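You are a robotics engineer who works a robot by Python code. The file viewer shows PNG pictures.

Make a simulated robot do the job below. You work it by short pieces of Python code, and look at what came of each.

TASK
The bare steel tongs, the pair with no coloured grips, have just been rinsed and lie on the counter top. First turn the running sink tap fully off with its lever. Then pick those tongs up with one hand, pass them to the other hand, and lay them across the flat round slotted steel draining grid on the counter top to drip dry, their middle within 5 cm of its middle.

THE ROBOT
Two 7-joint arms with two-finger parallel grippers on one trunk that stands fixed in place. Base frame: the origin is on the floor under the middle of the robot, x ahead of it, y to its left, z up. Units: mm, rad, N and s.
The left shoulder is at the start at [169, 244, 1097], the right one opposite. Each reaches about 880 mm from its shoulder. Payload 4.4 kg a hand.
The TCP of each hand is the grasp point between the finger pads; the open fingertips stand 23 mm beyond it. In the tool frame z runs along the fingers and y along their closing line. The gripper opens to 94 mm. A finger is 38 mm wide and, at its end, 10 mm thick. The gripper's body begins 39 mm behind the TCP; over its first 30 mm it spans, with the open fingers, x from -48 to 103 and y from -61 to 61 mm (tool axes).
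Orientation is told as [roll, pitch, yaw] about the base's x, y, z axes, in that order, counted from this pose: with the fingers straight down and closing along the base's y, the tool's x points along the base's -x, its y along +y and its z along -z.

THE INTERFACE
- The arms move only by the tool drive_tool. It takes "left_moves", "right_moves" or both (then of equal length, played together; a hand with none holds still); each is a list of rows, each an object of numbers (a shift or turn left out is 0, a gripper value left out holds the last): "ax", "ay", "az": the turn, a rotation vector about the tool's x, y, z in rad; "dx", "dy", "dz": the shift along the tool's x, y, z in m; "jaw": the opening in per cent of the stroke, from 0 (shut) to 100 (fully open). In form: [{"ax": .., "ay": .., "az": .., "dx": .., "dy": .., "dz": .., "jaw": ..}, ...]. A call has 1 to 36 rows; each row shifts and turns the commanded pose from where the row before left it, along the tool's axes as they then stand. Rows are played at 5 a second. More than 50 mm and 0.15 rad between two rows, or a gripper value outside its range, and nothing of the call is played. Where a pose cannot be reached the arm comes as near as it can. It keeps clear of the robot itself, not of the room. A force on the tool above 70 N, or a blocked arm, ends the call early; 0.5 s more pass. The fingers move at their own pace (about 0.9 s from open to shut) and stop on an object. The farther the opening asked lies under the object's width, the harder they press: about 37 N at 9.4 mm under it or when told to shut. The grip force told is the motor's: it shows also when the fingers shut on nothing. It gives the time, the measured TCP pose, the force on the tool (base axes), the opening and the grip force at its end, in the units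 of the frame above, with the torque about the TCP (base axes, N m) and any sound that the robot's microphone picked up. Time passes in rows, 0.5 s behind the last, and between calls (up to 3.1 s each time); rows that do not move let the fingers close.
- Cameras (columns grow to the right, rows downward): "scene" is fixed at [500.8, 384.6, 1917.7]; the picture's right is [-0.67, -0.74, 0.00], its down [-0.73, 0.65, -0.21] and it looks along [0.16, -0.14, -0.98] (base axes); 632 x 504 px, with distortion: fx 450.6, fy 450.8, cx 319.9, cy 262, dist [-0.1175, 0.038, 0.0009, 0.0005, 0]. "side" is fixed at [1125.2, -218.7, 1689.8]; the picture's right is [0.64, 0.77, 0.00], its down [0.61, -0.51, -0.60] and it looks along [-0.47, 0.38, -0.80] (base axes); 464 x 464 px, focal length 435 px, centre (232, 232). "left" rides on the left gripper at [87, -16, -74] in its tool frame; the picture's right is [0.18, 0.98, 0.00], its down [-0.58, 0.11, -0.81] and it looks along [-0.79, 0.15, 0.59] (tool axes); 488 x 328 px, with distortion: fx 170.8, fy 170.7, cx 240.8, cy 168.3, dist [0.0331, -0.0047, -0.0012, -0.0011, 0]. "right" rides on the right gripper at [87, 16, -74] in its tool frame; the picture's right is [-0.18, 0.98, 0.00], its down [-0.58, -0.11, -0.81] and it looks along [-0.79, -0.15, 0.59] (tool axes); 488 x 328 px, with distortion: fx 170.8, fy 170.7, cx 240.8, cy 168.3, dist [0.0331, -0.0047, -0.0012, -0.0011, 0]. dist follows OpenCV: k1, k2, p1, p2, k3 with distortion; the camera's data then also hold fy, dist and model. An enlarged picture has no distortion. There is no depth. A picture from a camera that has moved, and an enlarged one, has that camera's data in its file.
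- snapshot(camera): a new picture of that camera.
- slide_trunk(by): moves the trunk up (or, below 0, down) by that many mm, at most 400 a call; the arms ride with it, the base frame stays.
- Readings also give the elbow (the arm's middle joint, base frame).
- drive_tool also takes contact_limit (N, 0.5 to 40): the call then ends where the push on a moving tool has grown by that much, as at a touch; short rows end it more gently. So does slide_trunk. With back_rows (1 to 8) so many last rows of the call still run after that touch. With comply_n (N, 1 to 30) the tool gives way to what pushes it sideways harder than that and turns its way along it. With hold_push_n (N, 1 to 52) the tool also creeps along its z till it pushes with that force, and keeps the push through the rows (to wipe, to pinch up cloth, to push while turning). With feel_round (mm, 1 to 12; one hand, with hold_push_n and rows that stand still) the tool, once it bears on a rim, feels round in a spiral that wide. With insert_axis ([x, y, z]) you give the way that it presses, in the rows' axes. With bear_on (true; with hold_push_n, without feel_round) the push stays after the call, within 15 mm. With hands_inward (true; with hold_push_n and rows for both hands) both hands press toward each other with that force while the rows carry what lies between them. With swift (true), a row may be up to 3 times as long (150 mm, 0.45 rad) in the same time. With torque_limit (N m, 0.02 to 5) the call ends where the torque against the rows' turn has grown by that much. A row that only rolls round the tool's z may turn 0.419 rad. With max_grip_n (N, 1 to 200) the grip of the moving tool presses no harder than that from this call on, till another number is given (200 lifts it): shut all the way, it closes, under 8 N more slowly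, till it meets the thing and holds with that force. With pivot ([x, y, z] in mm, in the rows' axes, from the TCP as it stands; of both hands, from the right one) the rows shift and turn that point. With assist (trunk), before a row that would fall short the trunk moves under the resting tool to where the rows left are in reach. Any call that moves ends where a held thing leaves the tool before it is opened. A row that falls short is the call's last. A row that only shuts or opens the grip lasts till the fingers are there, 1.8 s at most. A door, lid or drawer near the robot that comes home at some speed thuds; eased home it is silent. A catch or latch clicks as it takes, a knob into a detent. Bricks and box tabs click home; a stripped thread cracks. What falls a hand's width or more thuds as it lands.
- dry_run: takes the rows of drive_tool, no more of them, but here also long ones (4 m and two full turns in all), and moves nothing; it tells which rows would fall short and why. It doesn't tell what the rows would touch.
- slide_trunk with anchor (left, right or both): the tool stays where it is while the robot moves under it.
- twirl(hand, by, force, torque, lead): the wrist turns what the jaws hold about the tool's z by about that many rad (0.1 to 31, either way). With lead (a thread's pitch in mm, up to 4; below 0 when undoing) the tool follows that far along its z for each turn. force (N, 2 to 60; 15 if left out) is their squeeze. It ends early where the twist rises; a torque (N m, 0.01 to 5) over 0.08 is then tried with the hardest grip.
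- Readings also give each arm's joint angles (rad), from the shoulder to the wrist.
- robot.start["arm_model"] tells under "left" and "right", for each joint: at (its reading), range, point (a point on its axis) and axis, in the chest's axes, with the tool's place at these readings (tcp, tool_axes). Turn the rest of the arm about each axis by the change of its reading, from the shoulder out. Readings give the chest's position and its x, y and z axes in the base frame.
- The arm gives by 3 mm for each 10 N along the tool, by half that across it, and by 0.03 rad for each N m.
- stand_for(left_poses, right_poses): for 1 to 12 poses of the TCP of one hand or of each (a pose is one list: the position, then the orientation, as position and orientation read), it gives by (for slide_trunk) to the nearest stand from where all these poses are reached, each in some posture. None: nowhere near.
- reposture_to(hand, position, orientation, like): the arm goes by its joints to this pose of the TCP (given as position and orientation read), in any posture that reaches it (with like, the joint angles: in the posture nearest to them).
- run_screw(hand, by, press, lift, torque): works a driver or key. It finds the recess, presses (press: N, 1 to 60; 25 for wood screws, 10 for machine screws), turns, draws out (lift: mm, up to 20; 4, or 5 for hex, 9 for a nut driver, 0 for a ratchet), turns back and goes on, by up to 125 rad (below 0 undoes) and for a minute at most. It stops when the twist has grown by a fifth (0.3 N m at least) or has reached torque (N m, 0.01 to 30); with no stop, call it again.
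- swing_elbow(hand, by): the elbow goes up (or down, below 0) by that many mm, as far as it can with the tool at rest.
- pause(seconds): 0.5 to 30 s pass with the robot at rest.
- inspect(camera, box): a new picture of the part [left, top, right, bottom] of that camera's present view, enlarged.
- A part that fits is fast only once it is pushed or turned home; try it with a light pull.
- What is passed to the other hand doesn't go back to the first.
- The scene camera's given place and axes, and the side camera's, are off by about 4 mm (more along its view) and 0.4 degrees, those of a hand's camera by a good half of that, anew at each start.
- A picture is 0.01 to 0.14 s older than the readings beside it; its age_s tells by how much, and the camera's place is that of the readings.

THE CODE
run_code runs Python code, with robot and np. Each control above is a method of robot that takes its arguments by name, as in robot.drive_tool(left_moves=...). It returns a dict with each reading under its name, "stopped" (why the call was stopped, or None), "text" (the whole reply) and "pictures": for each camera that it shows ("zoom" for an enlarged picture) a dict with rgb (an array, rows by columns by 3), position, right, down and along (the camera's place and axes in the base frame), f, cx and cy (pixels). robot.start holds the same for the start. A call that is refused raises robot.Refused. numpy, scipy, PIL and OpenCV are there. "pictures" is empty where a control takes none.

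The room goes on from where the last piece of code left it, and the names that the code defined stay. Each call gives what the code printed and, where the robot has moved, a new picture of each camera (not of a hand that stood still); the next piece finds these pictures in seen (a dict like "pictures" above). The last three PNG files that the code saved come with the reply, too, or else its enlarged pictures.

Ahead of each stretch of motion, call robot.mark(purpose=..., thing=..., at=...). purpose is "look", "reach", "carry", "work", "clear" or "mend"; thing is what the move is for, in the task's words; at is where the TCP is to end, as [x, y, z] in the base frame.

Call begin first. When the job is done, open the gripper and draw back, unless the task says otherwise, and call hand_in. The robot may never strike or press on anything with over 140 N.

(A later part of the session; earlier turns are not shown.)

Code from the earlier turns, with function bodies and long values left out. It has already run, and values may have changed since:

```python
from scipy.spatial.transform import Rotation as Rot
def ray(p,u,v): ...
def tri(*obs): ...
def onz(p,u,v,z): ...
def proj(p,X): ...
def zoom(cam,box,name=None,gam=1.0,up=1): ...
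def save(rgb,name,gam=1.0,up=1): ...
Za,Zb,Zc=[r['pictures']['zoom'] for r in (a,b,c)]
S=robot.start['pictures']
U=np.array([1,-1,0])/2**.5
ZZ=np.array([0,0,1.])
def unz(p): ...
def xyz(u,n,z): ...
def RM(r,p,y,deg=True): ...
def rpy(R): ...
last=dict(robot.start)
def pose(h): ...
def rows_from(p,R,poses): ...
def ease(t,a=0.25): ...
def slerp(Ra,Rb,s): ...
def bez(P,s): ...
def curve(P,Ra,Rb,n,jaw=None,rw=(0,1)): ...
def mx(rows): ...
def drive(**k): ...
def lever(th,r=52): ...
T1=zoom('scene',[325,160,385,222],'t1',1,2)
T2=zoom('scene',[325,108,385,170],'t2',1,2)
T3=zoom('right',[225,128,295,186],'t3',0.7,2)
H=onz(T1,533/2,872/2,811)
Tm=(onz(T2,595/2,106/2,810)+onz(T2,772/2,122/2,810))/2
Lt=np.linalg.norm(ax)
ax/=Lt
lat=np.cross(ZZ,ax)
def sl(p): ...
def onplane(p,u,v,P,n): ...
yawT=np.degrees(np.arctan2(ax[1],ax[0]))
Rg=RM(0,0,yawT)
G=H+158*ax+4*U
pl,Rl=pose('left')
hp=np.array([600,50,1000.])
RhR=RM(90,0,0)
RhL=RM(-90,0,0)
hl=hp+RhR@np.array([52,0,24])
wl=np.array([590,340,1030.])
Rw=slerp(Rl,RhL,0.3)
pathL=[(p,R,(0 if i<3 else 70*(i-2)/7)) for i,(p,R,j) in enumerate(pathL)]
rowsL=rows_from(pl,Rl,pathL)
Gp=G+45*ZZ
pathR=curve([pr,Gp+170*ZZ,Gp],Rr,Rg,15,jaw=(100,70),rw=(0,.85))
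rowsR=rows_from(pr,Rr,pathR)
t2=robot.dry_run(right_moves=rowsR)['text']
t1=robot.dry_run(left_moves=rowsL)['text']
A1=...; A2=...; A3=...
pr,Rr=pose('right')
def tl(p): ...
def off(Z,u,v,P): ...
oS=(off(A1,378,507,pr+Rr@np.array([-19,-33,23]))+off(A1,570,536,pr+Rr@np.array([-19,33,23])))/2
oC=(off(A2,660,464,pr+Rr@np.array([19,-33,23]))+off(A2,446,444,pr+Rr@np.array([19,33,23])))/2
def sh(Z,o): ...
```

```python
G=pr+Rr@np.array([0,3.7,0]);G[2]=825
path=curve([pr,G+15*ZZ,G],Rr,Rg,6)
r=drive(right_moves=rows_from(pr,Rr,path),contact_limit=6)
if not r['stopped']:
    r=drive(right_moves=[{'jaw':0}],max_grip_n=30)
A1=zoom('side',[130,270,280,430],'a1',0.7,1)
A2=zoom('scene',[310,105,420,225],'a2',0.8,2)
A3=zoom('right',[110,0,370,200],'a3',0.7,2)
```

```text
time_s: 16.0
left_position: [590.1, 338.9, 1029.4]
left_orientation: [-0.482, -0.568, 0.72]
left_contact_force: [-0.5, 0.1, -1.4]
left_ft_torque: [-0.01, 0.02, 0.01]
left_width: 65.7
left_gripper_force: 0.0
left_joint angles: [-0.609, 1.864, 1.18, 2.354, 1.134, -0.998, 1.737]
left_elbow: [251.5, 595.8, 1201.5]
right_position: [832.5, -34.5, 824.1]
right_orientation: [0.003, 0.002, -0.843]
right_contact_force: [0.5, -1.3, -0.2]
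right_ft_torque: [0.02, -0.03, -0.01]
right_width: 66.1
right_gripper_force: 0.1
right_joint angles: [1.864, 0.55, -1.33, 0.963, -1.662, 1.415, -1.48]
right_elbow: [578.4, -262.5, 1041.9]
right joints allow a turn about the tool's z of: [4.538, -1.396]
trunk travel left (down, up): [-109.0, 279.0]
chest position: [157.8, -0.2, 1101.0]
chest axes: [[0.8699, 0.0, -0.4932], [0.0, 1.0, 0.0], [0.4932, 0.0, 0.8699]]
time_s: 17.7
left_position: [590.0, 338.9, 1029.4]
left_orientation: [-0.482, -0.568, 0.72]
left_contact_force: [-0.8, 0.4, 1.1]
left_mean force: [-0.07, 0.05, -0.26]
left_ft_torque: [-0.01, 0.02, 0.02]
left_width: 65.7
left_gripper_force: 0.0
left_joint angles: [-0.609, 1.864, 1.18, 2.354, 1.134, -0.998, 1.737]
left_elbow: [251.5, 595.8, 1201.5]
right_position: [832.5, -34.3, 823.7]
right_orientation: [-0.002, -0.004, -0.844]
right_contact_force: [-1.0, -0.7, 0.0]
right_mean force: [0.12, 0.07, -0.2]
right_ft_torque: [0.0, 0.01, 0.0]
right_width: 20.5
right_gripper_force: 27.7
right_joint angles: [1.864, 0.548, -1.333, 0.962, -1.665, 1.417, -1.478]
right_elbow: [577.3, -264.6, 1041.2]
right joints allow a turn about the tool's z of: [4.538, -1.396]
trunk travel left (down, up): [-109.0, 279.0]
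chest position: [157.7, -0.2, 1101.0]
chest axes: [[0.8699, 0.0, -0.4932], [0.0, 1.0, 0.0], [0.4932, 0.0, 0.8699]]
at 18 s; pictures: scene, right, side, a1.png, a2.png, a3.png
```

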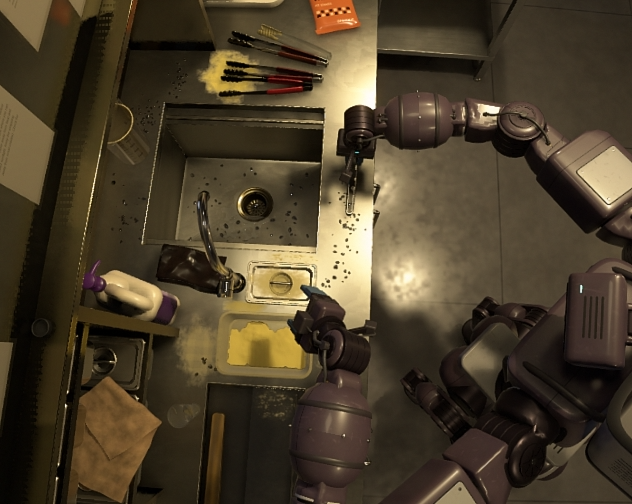

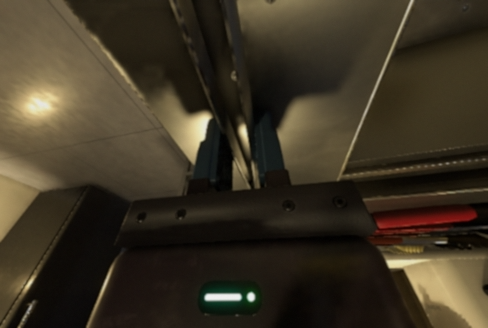

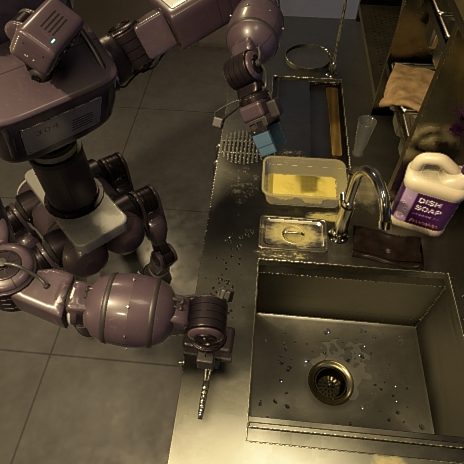

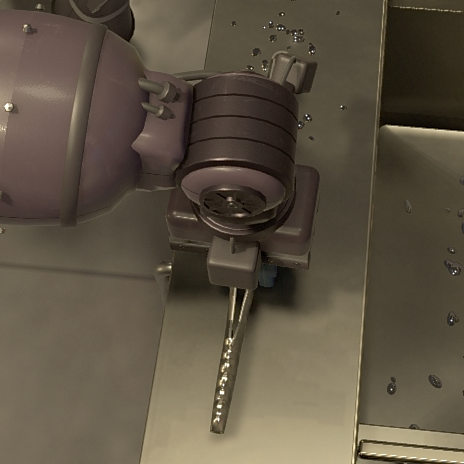

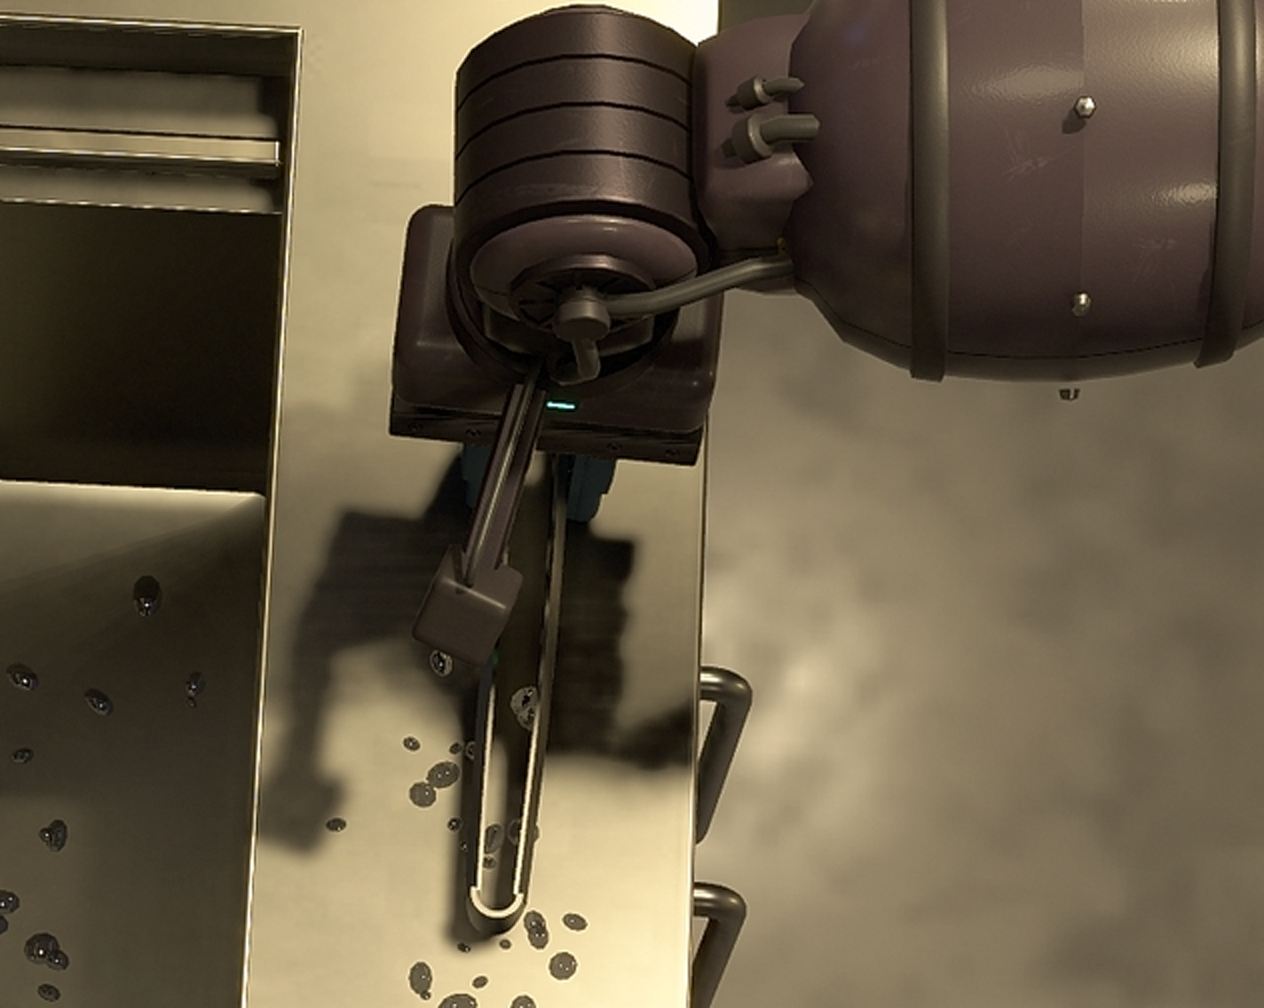

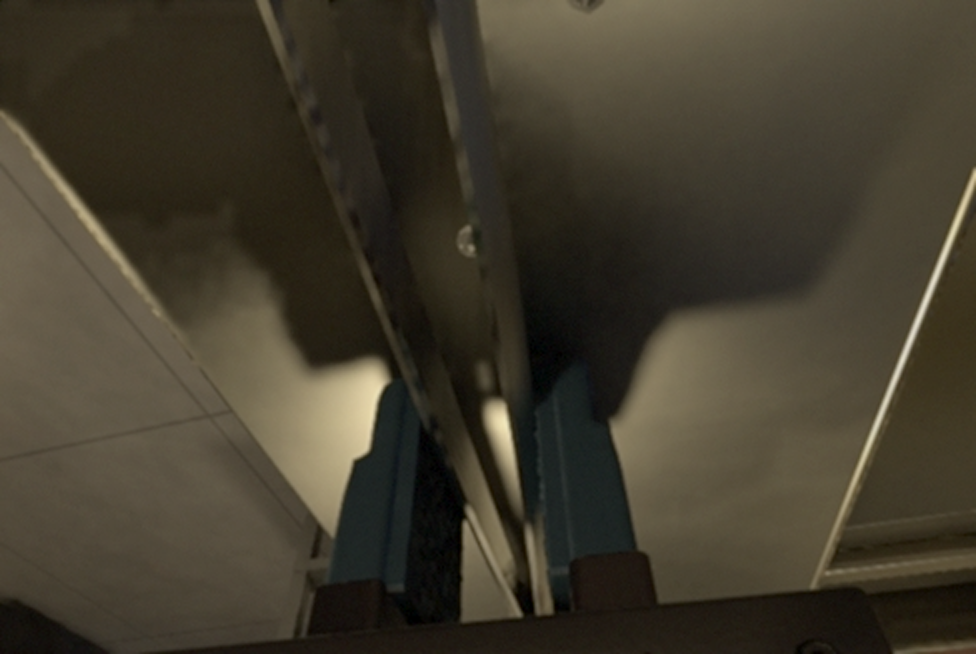

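```python
pr,Rr=pose('right');pl,Rl=pose('left');Ggrasp=pr.copy()
hp=np.array([610,70,1000.]);hl=hp+RhR@np.array([52,0,24]);hl0=hl-55*RhL[:,2]
n=20
pathR=curve([pr,pr+190*ZZ,hp+np.array([60,-70,0]),hp],Rr,RhR,n,rw=(0.14,1))
pathL=curve([pl,hl0-90*RhL[:,2],hl0],Rl,RhL,n,rw=(0,.9))
rowsR=rows_from(pr,Rr,pathR);rowsL=rows_from(pl,Rl,pathL);print(mx(rowsR),mx(rowsL))
print([round(min((p+R@np.array([x,0,26]))[2] for x in(-128,161))) for p,R,_ in pathR])
t=robot.dry_run(left_moves=rowsL,right_moves=rowsR)['text'];print(t)
if 'every row' in t:
    robot.mark(purpose='carry',thing='bare steel tongs',at=[float(x) for x in hp])
    r=drive(left_moves=rowsL,right_moves=rowsR)
    def box(cam,P,w):
        u,v=proj(S[cam],P);return [int(u-w),int(v-w),int(u+w),int(v+w)]
    B1=zoom('side',box('side',hp+[-15,10,0],65),'a1',0.55,2)
    B2=zoom('scene',box('scene',hp+[-15,10,0],62),'a2',0.7,2)
    B3=zoom('left',[100,0,400,200],'a3',0.6,2)
```

```text
(np.float64(0.023720077065503713), np.float64(0.1350823231348012)) (np.float64(0.013078865565481794), np.float64(0.11418013598638584))
[799, 807, 818, 835, 854, 873, 890, 906, 920, 933, 943, 953, 961, 969, 976, 984, 991, 996, 999, 1000]
every row is in reach
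time_s: 24.6
left_position: [561.3, 169.5, 1000.9]
left_orientation: [-1.532, -0.008, 0.022]
left_contact_force: [-0.1, 1.2, -0.6]
left_ft_torque: [0.03, -0.02, 0.0]
left_width: 65.7
left_gripper_force: 0.0
left_joint angles: [0.67, 1.0, -0.054, 2.19, 2.251, -0.885, 0.576]
left_elbow: [305.4, 533.6, 881.4]
right_position: [632.0, 52.0, 1003.6]
right_orientation: [1.406, 0.055, -0.077]
right_contact_force: [0.6, 0.2, -1.2]
right_ft_torque: [-0.01, -0.01, 0.02]
right_width: 20.5
right_gripper_force: 28.2
right_joint angles: [1.363, 0.841, -0.778, 1.998, -1.445, 0.508, -1.984]
right_elbow: [492.5, -419.5, 939.9]
left joints allow a turn about the tool's z of: [3.84, -2.967]
right joints allow a turn about the tool's z of: [6.283, -1.047]
the left forearm leant on something, up to 82 N
trunk travel left (down, up): [-111.0, 277.0]
chest position: [157.0, 1.1, 1102.7]
chest axes: [[0.8725, -0.0003, -0.4886], [0.0, 1.0, -0.0006], [0.4886, 0.0005, 0.8725]]
hardest press of base, trunk or arm so far: 80 N
stops so far: 1
stopped in row 18 (left hand): the arm was blocked (forearm on something outside); the commanded pose is now the measured one
at 25 s; hardest press of base, trunk or arm so far: 80 N; pictures: scene, right, left, side, a1.png, a2.png, a3.png
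```

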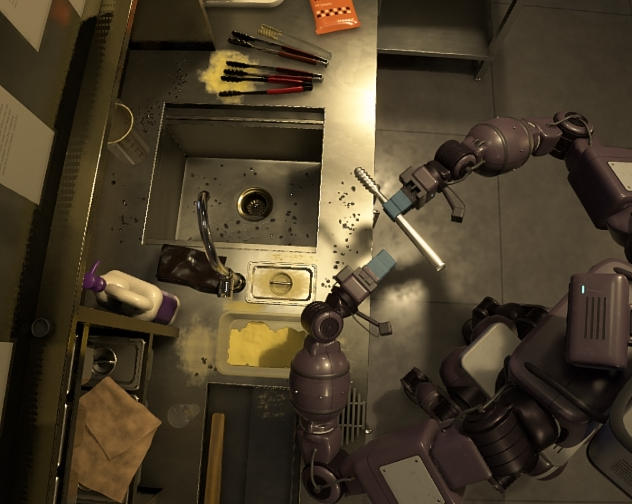

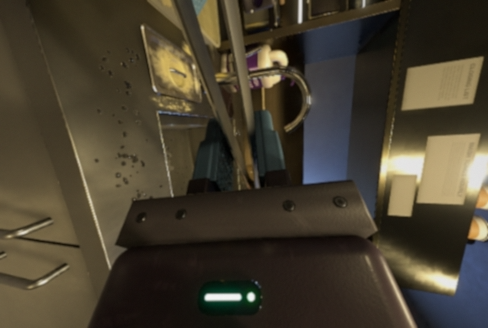

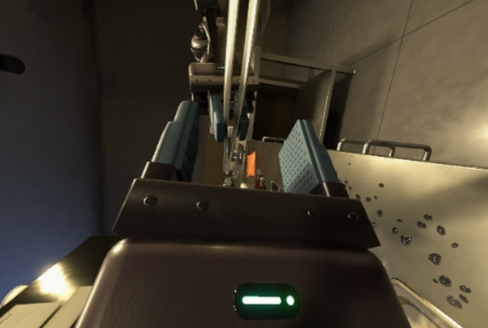

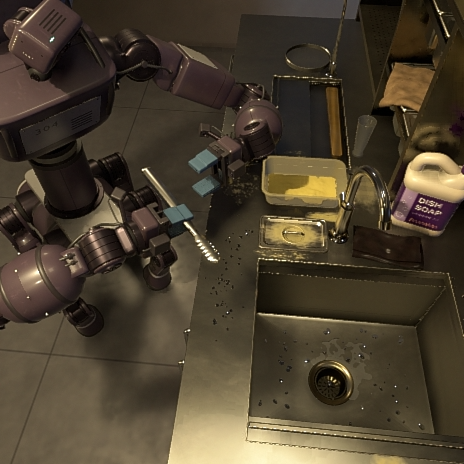

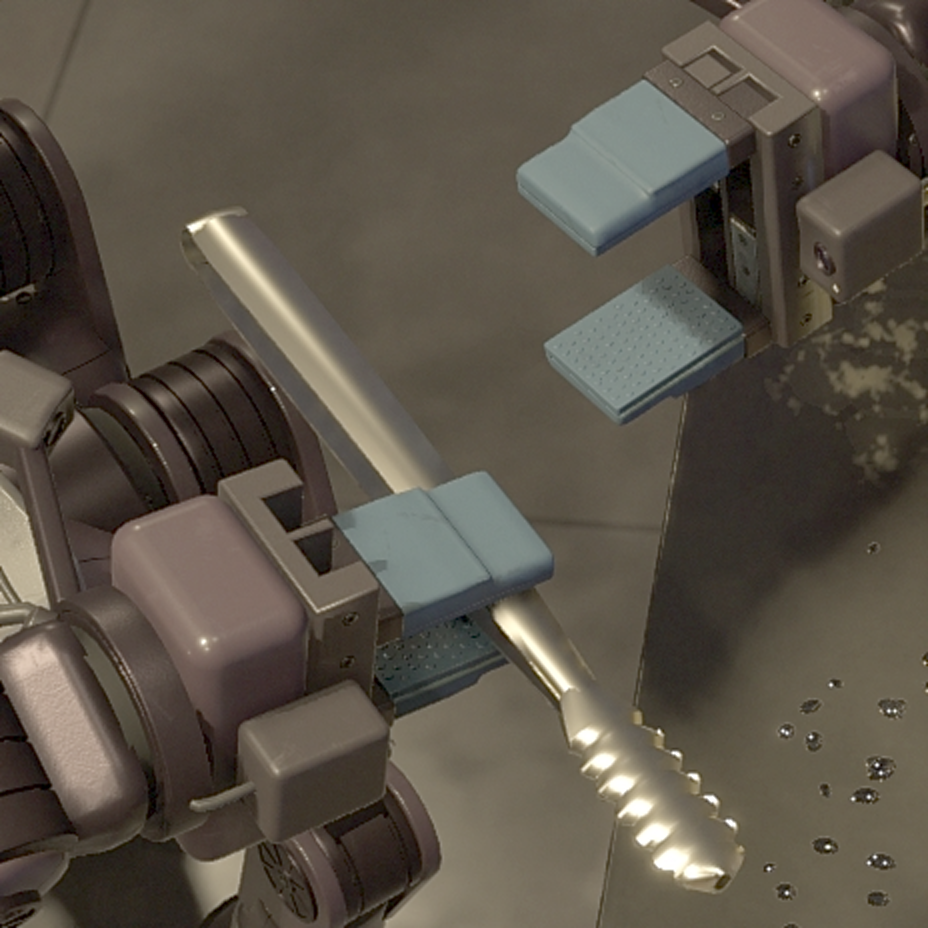

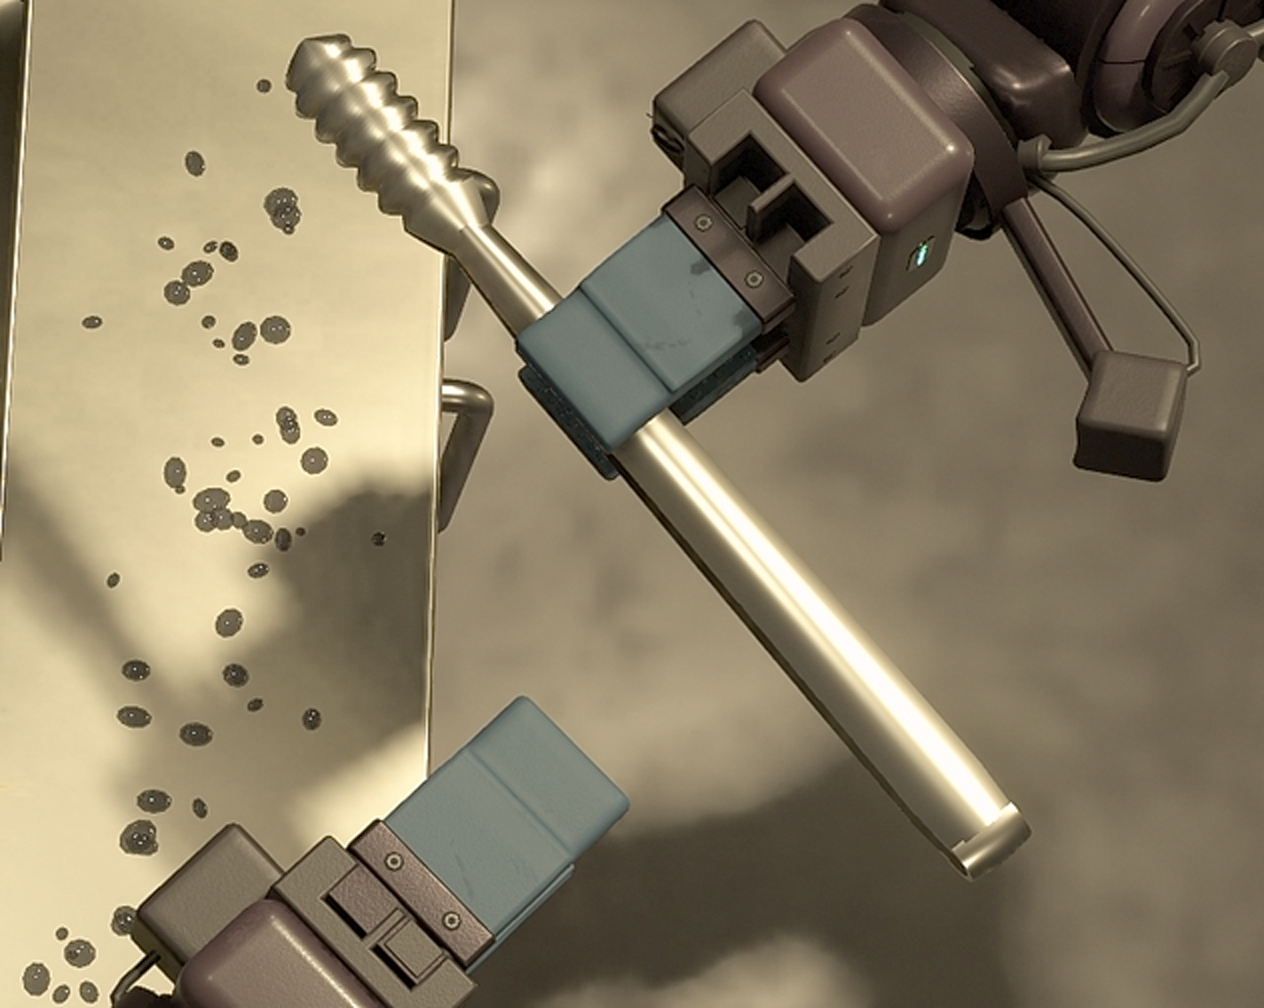

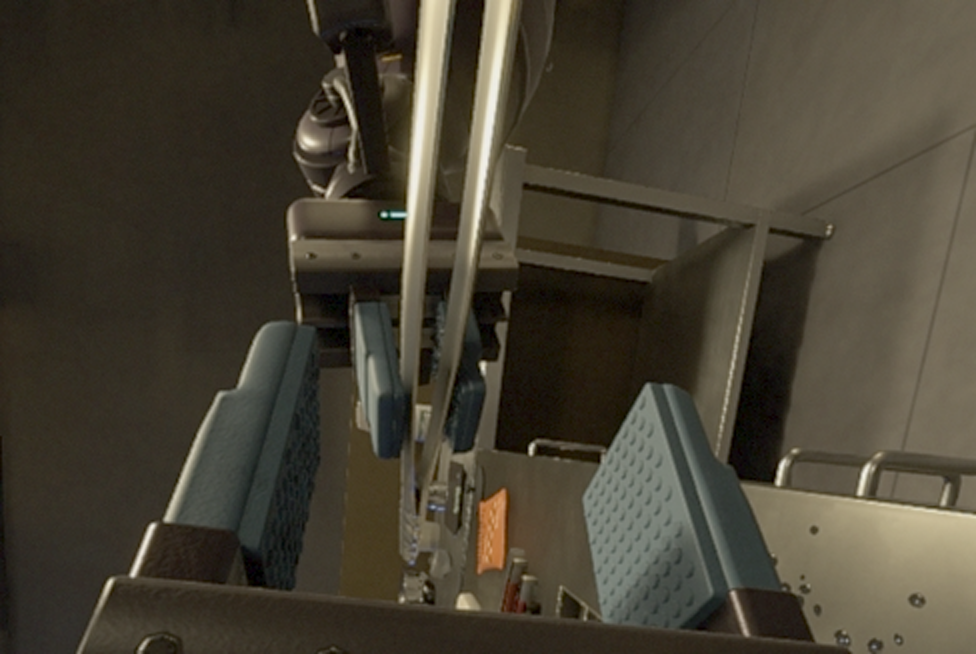

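```python
pl,Rl=pose('left')
robot.mark(purpose='mend',thing='left forearm off the counter top',at=[float(x) for x in pl])
r=robot.swing_elbow(hand='left',by=250);last.update({a:b for a,b in r.items() if a!='pictures'});print(r['text'])
Z5b=zoom('side',[205,112,283,190],'z5',0.6,2)
Z4b=zoom('scene',[290,368,380,452],'z4',0.7,1)
```

```text
time_s: 26.1
left_position: [559.3, 168.0, 1001.6]
left_orientation: [-1.532, -0.01, 0.024]
left_contact_force: [-0.9, 0.5, 1.0]
left_ft_torque: [0.01, -0.04, 0.02]
left_width: 65.7
left_gripper_force: 0.1
left_joint angles: [0.819, 1.408, -0.429, 2.199, 2.85, -0.625, 0.031]
left_elbow: [325.5, 588.1, 1018.3]
left hand out of reach, approached as far as the arm can: row 1
right_position: [629.6, 52.0, 1004.1]
right_orientation: [1.406, 0.055, -0.077]
right_contact_force: [-0.3, 0.7, -1.0]
right_ft_torque: [-0.03, 0.01, -0.03]
right_width: 20.5
right_gripper_force: 27.5
right_joint angles: [1.361, 0.84, -0.778, 1.997, -1.443, 0.508, -1.986]
right_elbow: [491.4, -416.9, 941.9]
trunk travel left (down, up): [-111.0, 277.0]
chest position: [156.3, 1.1, 1101.8]
chest axes: [[0.8734, 0.0, -0.4869], [0.0, 1.0, -0.0001], [0.4869, 0.0001, 0.8734]]
hardest press of base, trunk or arm so far: 80 N
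stops so far: 1
at 26 s; hardest press of base, trunk or arm so far: 80 N; pictures: scene, side, z5.png, z4.png
```

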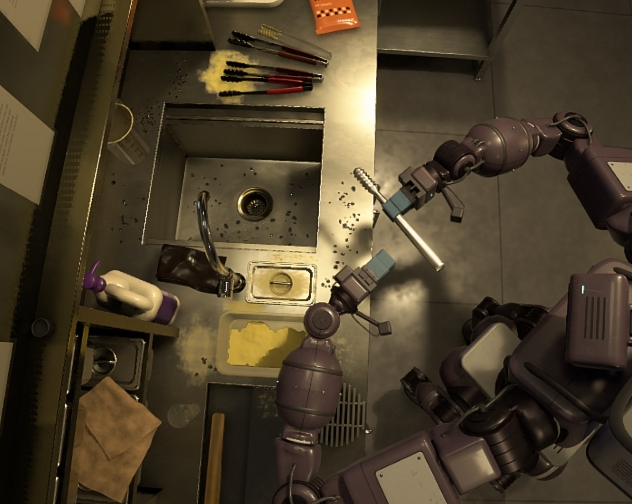

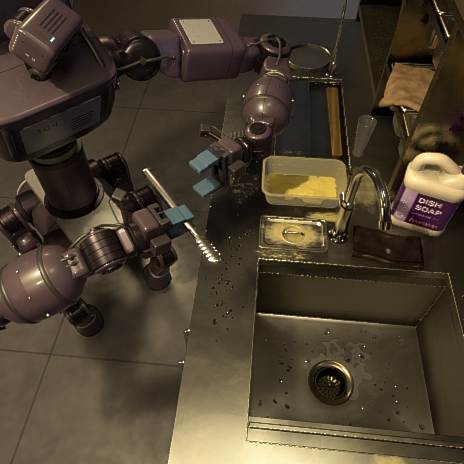

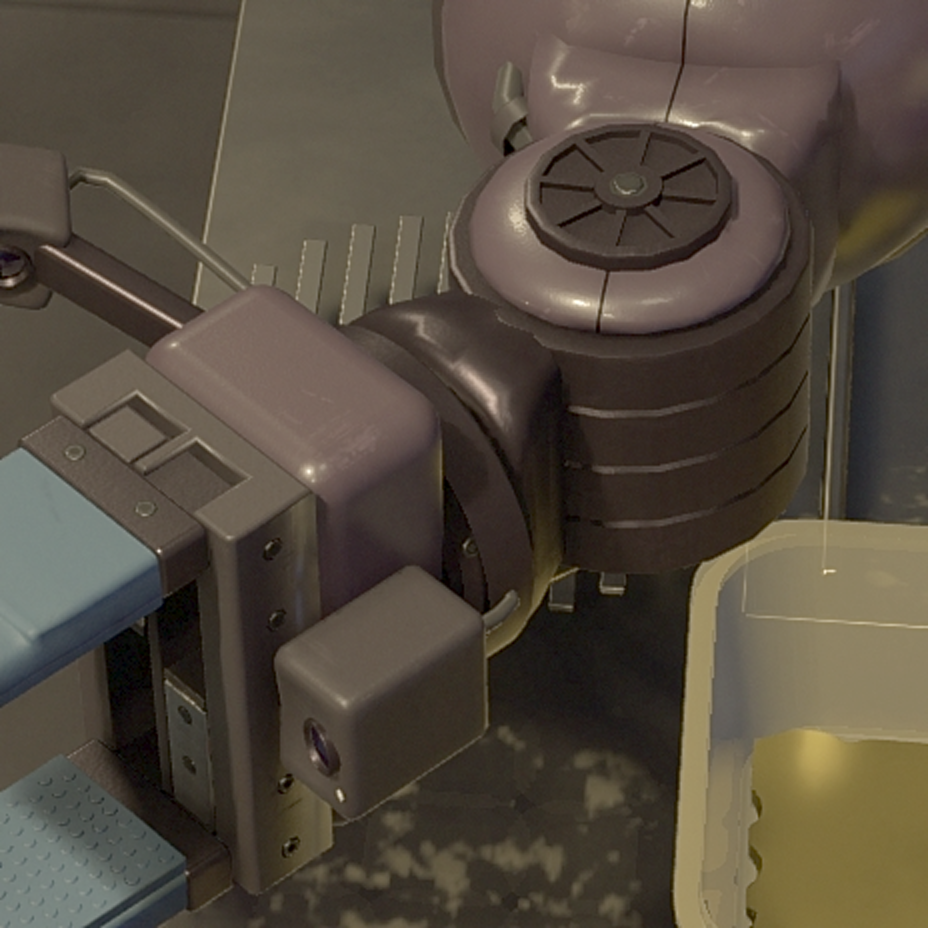

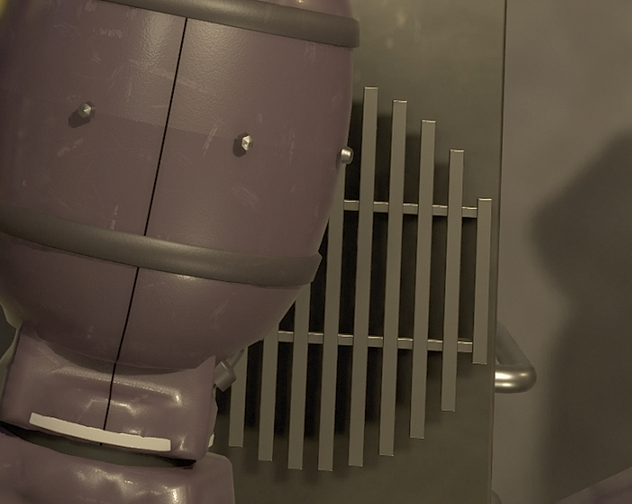

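```python
AM=robot.start['arm_model']
def fk(h,q):
    m=AM[h];C=np.array(last['chest axes']).T;c=np.array(last['chest position'])
    R=np.eye(3);t=np.zeros(3);P=[];A=[]
    for i in range(7):
        p=np.array(m['point'][i]);a=np.array(m['axis'][i]);a=a/np.linalg.norm(a)
        P.append(C@(R@p+t)+c);A.append(C@R@a)
        Ri=Rot.from_rotvec(a*(q[i]-m['at'][i])).as_matrix()
        t=R@(p-Ri@p)+t;R=R@Ri
    return C@(R@np.array(m['tcp'])+t)+c,C@R@np.array(m['tool_axes']).T,np.array(P),np.array(A)
def jac(h,q):
    p,R,P,A=fk(h,q);return p,R,P,np.vstack([np.cross(A,p-P).T/1000,A.T])
def ik(h,q,pt,Rt_,it=30):
    q=np.array(q,float)
    for _ in range(it):
        p,R,P,J=jac(h,q);e=np.r_[(pt-p)/1000,Rot.from_matrix(Rt_@R.T).as_rotvec()]
        if np.linalg.norm(e)<1e-5:break
        dq=J.T@np.linalg.solve(J@J.T+1e-6*np.eye(6),e);q+=dq*min(1,0.2/np.abs(dq).max())
    return q
def selfm(h,q,n=30,st=0.15):
    pt,Rt_=fk(h,q)[:2];out=[np.array(q)]
    for sg in (1,-1):
        x=np.array(q,float);v0=sg*np.linalg.svd(jac(h,x)[3])[2][-1]
        for _ in range(n):
            v=np.linalg.svd(jac(h,x)[3])[2][-1];v*=np.sign(v@v0);v0=v
            x=ik(h,x+st*v,pt,Rt_);rg=np.array(AM[h]['range'])
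            if (x<rg[:,0]-.02).any() or (x>rg[:,1]+.02).any():break
            out=out+[x] if sg==1 else [x]+out
    return out
def cost(h,q,k=2):
    rg=np.array(AM[h]['range']);return (np.abs((q-rg.mean(1))/(np.diff(rg)[:,0]/2))**k).sum()
q=np.array([-0.609, 1.864, 1.18, 2.354, 1.134, -0.998, 1.737])
for p,R,_ in pathL[:17]:
    q=ik('left',q,p,R)
print('min-norm',q,fk('left',q)[2][3])
for nm,q in [('hit',[0.67, 1.0, -0.054, 2.19, 2.251, -0.885, 0.576]),('wait',[-0.609, 1.864, 1.18, 2.354, 1.134, -0.998, 1.737]),('tap',[-0.867, 2.321, 1.052, 2.018, 0.7, -1.389, 2.128])]:
    print(nm)
    for x in selfm('left',q,10,0.35): print(x,fk('left',x)[2][3].round(),round(cost('left',x),2),round(cost('left',x,6),2))
```

```text
min-norm [-0.974  2.237  1.077  2.092  3.817 -0.792 -0.872] [ 370.266  544.681 1192.572]
hit
[ 0.818  1.409 -0.431  2.199  2.853 -0.626  0.029] [ 322.  588. 1017.] 1.73 1.15
[ 0.742  1.297 -0.292  2.194  2.645 -0.675  0.223] [315. 580. 977.] 1.56 0.79
[ 0.694  1.162 -0.169  2.191  2.44  -0.76   0.41 ] [309. 563. 931.] 1.45 0.55
[ 0.67   1.    -0.054  2.19   2.251 -0.885  0.576] [304. 534. 881.] 1.41 0.41
[ 0.67   0.815  0.058  2.19   2.087 -1.049  0.712] [303. 491. 831.] 1.45 0.33
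[ 0.694  0.614  0.17   2.191  1.951 -1.244  0.814] [307. 434. 788.] 1.58 0.32
[ 0.74   0.41   0.287  2.194  1.838 -1.457  0.887] [317. 367. 758.] 1.8 0.39
[ 0.809  0.211  0.415  2.198  1.741 -1.678  0.937] [331. 294. 745.] 2.1 0.61
[ 0.903  0.026  0.558  2.203  1.654 -1.9    0.966] [350. 223. 750.] 2.45 1.07
wait
[-1.122  1.869  1.654  2.349  1.101 -0.972  1.752] [ 247.  595. 1209.] 3.14 1.49
[-0.865  1.868  1.417  2.35   1.118 -0.984  1.744] [ 247.  597. 1204.] 2.81 0.94
[-0.609  1.864  1.18   2.354  1.134 -0.998  1.737] [ 248.  598. 1198.] 2.53 0.68
[-0.352  1.855  0.944  2.362  1.148 -1.016  1.728] [ 248.  600. 1192.] 2.3 0.59
[-0.096  1.835  0.709  2.372  1.158 -1.042  1.716] [ 250.  603. 1182.] 2.12 0.57
[ 0.161  1.794  0.485  2.385  1.163 -1.091  1.694] [ 253.  606. 1165.] 1.98 0.6
[ 0.391  1.695  0.314  2.398  1.155 -1.196  1.645] [ 259.  611. 1127.] 1.89 0.64
[ 0.547  1.526  0.25   2.407  1.126 -1.366  1.565] [ 273.  609. 1066.] 1.86 0.71
[ 0.66   1.312  0.257  2.414  1.071 -1.576  1.458] [296. 591. 993.] 1.89 0.86
[ 0.751  1.095  0.295  2.419  0.99  -1.783  1.334] [323. 555. 926.] 1.98 1.12
[ 0.834  0.887  0.348  2.424  0.882 -1.971  1.19 ] [352. 505. 873.] 2.11 1.54
tap
[-1.082  2.288  1.303  2.013  0.649 -1.446  2.055] [ 388.  535. 1181.] 3.25 1.41
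[-0.867  2.321  1.052  2.018  0.7   -1.389  2.128] [ 394.  522. 1207.] 3.01 1.04
[-0.666  2.382  0.804  2.025  0.752 -1.316  2.213] [ 402.  503. 1236.] 2.86 0.94
[-0.493  2.483  0.569  2.034  0.803 -1.218  2.318] [ 412.  473. 1269.] 2.82 1.12
at 26 s; hardest press of base, trunk or arm so far: 80 N; pictures: none, as the robot has not moved
```

```python
def report(h,q,path,every=4):
    q=np.array(q,float)
    for i,(p,R,*_) in enumerate(path):
        q=ik(h,q,p,R)
        if (i+1)%every==0 or i==len(path)-1:
            sm=selfm(h,q,16,0.25);b=min(sm,key=lambda x:cost(h,x))
            print('  ',h,i,'minnorm',q.round(2),fk(h,q)[2][3].round(),'| mid',b.round(2),fk(h,b)[2][3].round())
    return q
pr,Rr=pose('right');pl,Rl=pose('left')
for hp_,ro,yw in [((620,70,1040),-70,0),((620,70,1060),-60,0),((620,70,1080),-70,0),((620,70,1060),-65,10),((620,70,1100),-65,0)]:
    hp_=np.array(hp_,float);RR=RM(ro+180,0,yw);RL=RM(ro,0,yw);h_=hp_+RR@np.array([52,0,24])
    print(hp_,ro,yw)
    report('left',last['left_joint angles'],curve([pl,h_-55*RL[:,2],h_],Rl,RL,8),4)
    report('right',last['right_joint angles'],curve([pr,hp_],Rr,RR,8),8)
```

```text
[ 620.   70. 1040.] -70 0
   left 3 minnorm [ 1.15  1.5  -0.63  2.24  2.71 -0.56  0.32] [ 359.  581. 1076.] | mid [ 0.89  1.16 -0.19  2.23  2.18 -0.82  0.8 ] [358. 549. 949.]
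   left 7 minnorm [ 1.53  1.45 -0.94  2.26  2.41 -0.5   0.68] [ 409.  553. 1107.] | mid [ 1.14  1.16 -0.39  2.24  1.97 -0.83  1.05] [412. 529. 979.]
   right 7 minnorm [ 1.1   0.46 -0.47  1.92 -1.08  0.55 -2.62] [ 438. -326.  818.] | mid [ 1.15  0.54 -0.55  1.92 -0.92  0.47 -2.73] [ 451. -348.  838.]
[ 620.   70. 1060.] -60 0
   left 3 minnorm [ 1.26  1.56 -0.69  2.25  2.65 -0.58  0.44] [ 360.  581. 1103.] | mid [ 0.96  1.22 -0.2   2.23  2.16 -0.85  0.88] [367. 556. 975.]
   left 7 minnorm [ 1.7   1.46 -1.    2.25  2.23 -0.65  0.96] [ 419.  544. 1138.] | mid [ 1.28  1.15 -0.39  2.23  1.89 -1.02  1.23] [ 438.  516. 1003.]
   right 7 minnorm [ 1.06  0.32 -0.38  1.9  -1.    0.59 -2.75] [ 418. -282.  792.] | mid [ 1.09  0.4  -0.45  1.9  -0.83  0.51 -2.86] [ 433. -307.  808.]
[ 620.   70. 1080.] -70 0
   left 3 minnorm [ 1.16  1.53 -0.6   2.24  2.74 -0.58  0.34] [ 355.  583. 1088.] | mid [ 0.89  1.06 -0.07  2.23  2.09 -0.94  0.92] [364. 531. 920.]
   left 7 minnorm [ 1.59  1.47 -0.9   2.25  2.42 -0.55  0.77] [ 409.  553. 1123.] | mid [ 1.21  1.16 -0.35  2.24  2.   -0.88  1.13] [425. 524. 994.]
   right 7 minnorm [ 1.18  0.5  -0.47  1.95 -1.12  0.5  -2.49] [ 462. -332.  843.] | mid [ 1.23  0.58 -0.55  1.96 -0.96  0.41 -2.6 ] [ 473. -353.  864.]
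[ 620.   70. 1060.] -65 10
   left 3 minnorm [ 1.24  1.58 -0.7   2.31  2.66 -0.44  0.44] [ 353.  584. 1107.] | mid [ 0.9   1.17 -0.14  2.3   2.01 -0.79  1.02] [358. 551. 952.]
   left 7 minnorm [ 1.87  1.52 -1.24  2.35  2.03 -0.36  1.22] [ 409.  547. 1168.] | mid [ 1.25  1.21 -0.44  2.33  1.69 -0.81  1.46] [ 426.  530. 1012.]
   right 7 minnorm [ 1.13  0.38 -0.4   1.83 -0.9   0.75 -2.71] [ 444. -296.  816.] | mid [ 1.17  0.47 -0.49  1.84 -0.74  0.67 -2.82] [ 458. -321.  835.]
[ 620.   70. 1100.] -65 0
   left 3 minnorm [ 1.23  1.56 -0.63  2.25  2.71 -0.59  0.41] [ 355.  583. 1103.] | mid [ 0.93  1.09 -0.07  2.23  2.08 -0.97  0.97] [372. 534. 934.]
   left 7 minnorm [ 1.69  1.47 -0.91  2.24  2.34 -0.64  0.92] [ 414.  548. 1142.] | mid [ 1.3   1.15 -0.34  2.22  1.96 -0.99  1.23] [ 443.  515. 1010.]
   right 7 minnorm [ 1.18  0.44 -0.43  1.95 -1.09  0.5  -2.52] [ 459. -312.  834.] | mid [ 1.22  0.52 -0.5   1.95 -0.93  0.41 -2.64] [ 471. -334.  853.]
at 26 s; hardest press of base, trunk or arm so far: 80 N; pictures: none, as the robot has not moved
```

```python
pr,Rr=pose('right');pl,Rl=pose('left')
hp=np.array([625,62,1060.]);RhR=RM(108,0,0);RhL=RM(-72,0,0)
hl=hp+RhR@np.array([51,0,28.3]);hl0=hl-32*RhL[:,2]
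n=8
pathL=curve([pl,hl0-25*RhL[:,2],hl0],Rl,RhL,n,rw=(0,.75));pathR=curve([pr,hp],Rr,RhR,n)
rowsR=rows_from(pr,Rr,pathR);rowsL=rows_from(pl,Rl,pathL);print(mx(rowsR),mx(rowsL))
report('left',last['left_joint angles'],pathL,1)
t=robot.dry_run(left_moves=rowsL,right_moves=rowsR)['text'];print(t)
```

```text
(np.float64(0.009495569142149116), np.float64(0.0809922597870811)) (np.float64(0.01641510209132869), np.float64(0.06143565508512449))
   left 0 minnorm [ 0.85  1.42 -0.45  2.21  2.84 -0.61  0.06] [ 326.  588. 1025.] | mid [ 0.69  1.04 -0.08  2.2   2.26 -0.86  0.58] [310. 542. 895.]
   left 1 minnorm [ 0.93  1.47 -0.49  2.22  2.81 -0.6   0.13] [ 334.  589. 1046.] | mid [ 0.74  1.1  -0.1   2.21  2.25 -0.85  0.64] [323. 549. 915.]
   left 2 minnorm [ 1.04  1.51 -0.56  2.23  2.77 -0.6   0.23] [ 344.  587. 1069.] | mid [ 0.82  1.15 -0.13  2.21  2.22 -0.85  0.72] [340. 554. 938.]
   left 3 minnorm [ 1.16  1.54 -0.63  2.23  2.7  -0.6   0.34] [ 354.  584. 1089.] | mid [ 0.9   1.19 -0.16  2.21  2.19 -0.87  0.81] [356. 555. 958.]
   left 4 minnorm [ 1.29  1.55 -0.7   2.23  2.63 -0.61  0.46] [ 364.  579. 1104.] | mid [ 0.98  1.2  -0.19  2.21  2.15 -0.89  0.89] [373. 552. 974.]
   left 5 minnorm [ 1.37  1.53 -0.74  2.23  2.58 -0.62  0.55] [ 375.  573. 1110.] | mid [ 1.05  1.19 -0.22  2.21  2.12 -0.91  0.96] [389. 545. 980.]
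   left 6 minnorm [ 1.42  1.51 -0.77  2.23  2.55 -0.6   0.6 ] [ 385.  568. 1110.] | mid [ 1.09  1.17 -0.25  2.21  2.09 -0.91  1.  ] [400. 537. 979.]
   left 7 minnorm [ 1.43  1.5  -0.78  2.23  2.53 -0.59  0.62] [ 388.  566. 1109.] | mid [ 1.1   1.17 -0.26  2.21  2.07 -0.9   1.02] [402. 535. 978.]
every row is in reach
at 26 s; hardest press of base, trunk or arm so far: 80 N; pictures: scene, side
```

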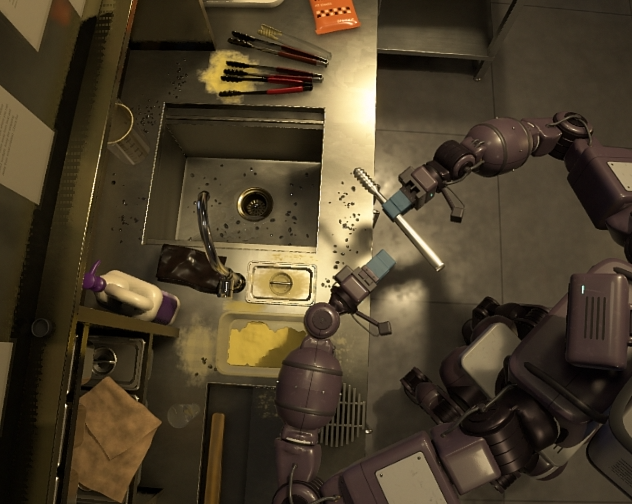

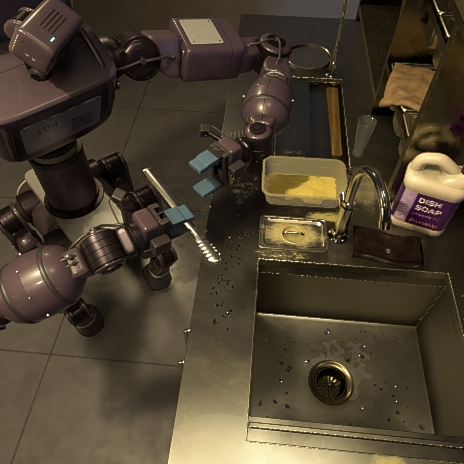

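```python
robot.mark(purpose='reach',thing='bare steel tongs, held out by the right hand',at=[float(x) for x in hl])
r=drive(left_moves=rowsL,right_moves=rowsR)
B1=zoom('side',box('side',hp+[-15,10,0],68),'a1',0.55,2)
B2=zoom('scene',box('scene',hp+[-15,10,0],66),'a2',0.7,2)
B3=zoom('left',[100,0,400,200],'a3',0.6,2)
```

```text
time_s: 28.1
left_position: [576.5, 120.2, 1078.1]
left_orientation: [-1.254, 0.002, 0.0]
left_contact_force: [-0.1, 0.1, 0.5]
left_ft_torque: [0.03, 0.0, 0.0]
left_width: 65.7
left_gripper_force: 0.2
left_joint angles: [1.314, 1.443, -0.63, 2.217, 2.417, -0.649, 0.716]
left_elbow: [392.1, 565.7, 1084.4]
right_position: [626.3, 61.5, 1059.2]
right_orientation: [1.886, 0.004, 0.0]
right_contact_force: [0.2, 0.3, -0.8]
right_ft_torque: [0.01, 0.0, -0.02]
right_width: 20.5
right_gripper_force: 28.4
right_joint angles: [1.145, 0.508, -0.466, 1.934, -1.103, 0.546, -2.529]
right_elbow: [453.4, -338.0, 837.2]
left joints allow a turn about the tool's z of: [4.189, -2.618]
right joints allow a turn about the tool's z of: [6.283, -0.524]
trunk travel left (down, up): [-111.0, 277.0]
chest position: [156.5, 1.0, 1102.2]
chest axes: [[0.8739, 0.0, -0.4862], [0.0, 1.0, 0.0], [0.4862, 0.0, 0.8739]]
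hardest press of base, trunk or arm so far: 80 N
stops so far: 1
at 28 s; hardest press of base, trunk or arm so far: 80 N; pictures: scene, right, left, side, a1.png, a2.png, a3.png
```

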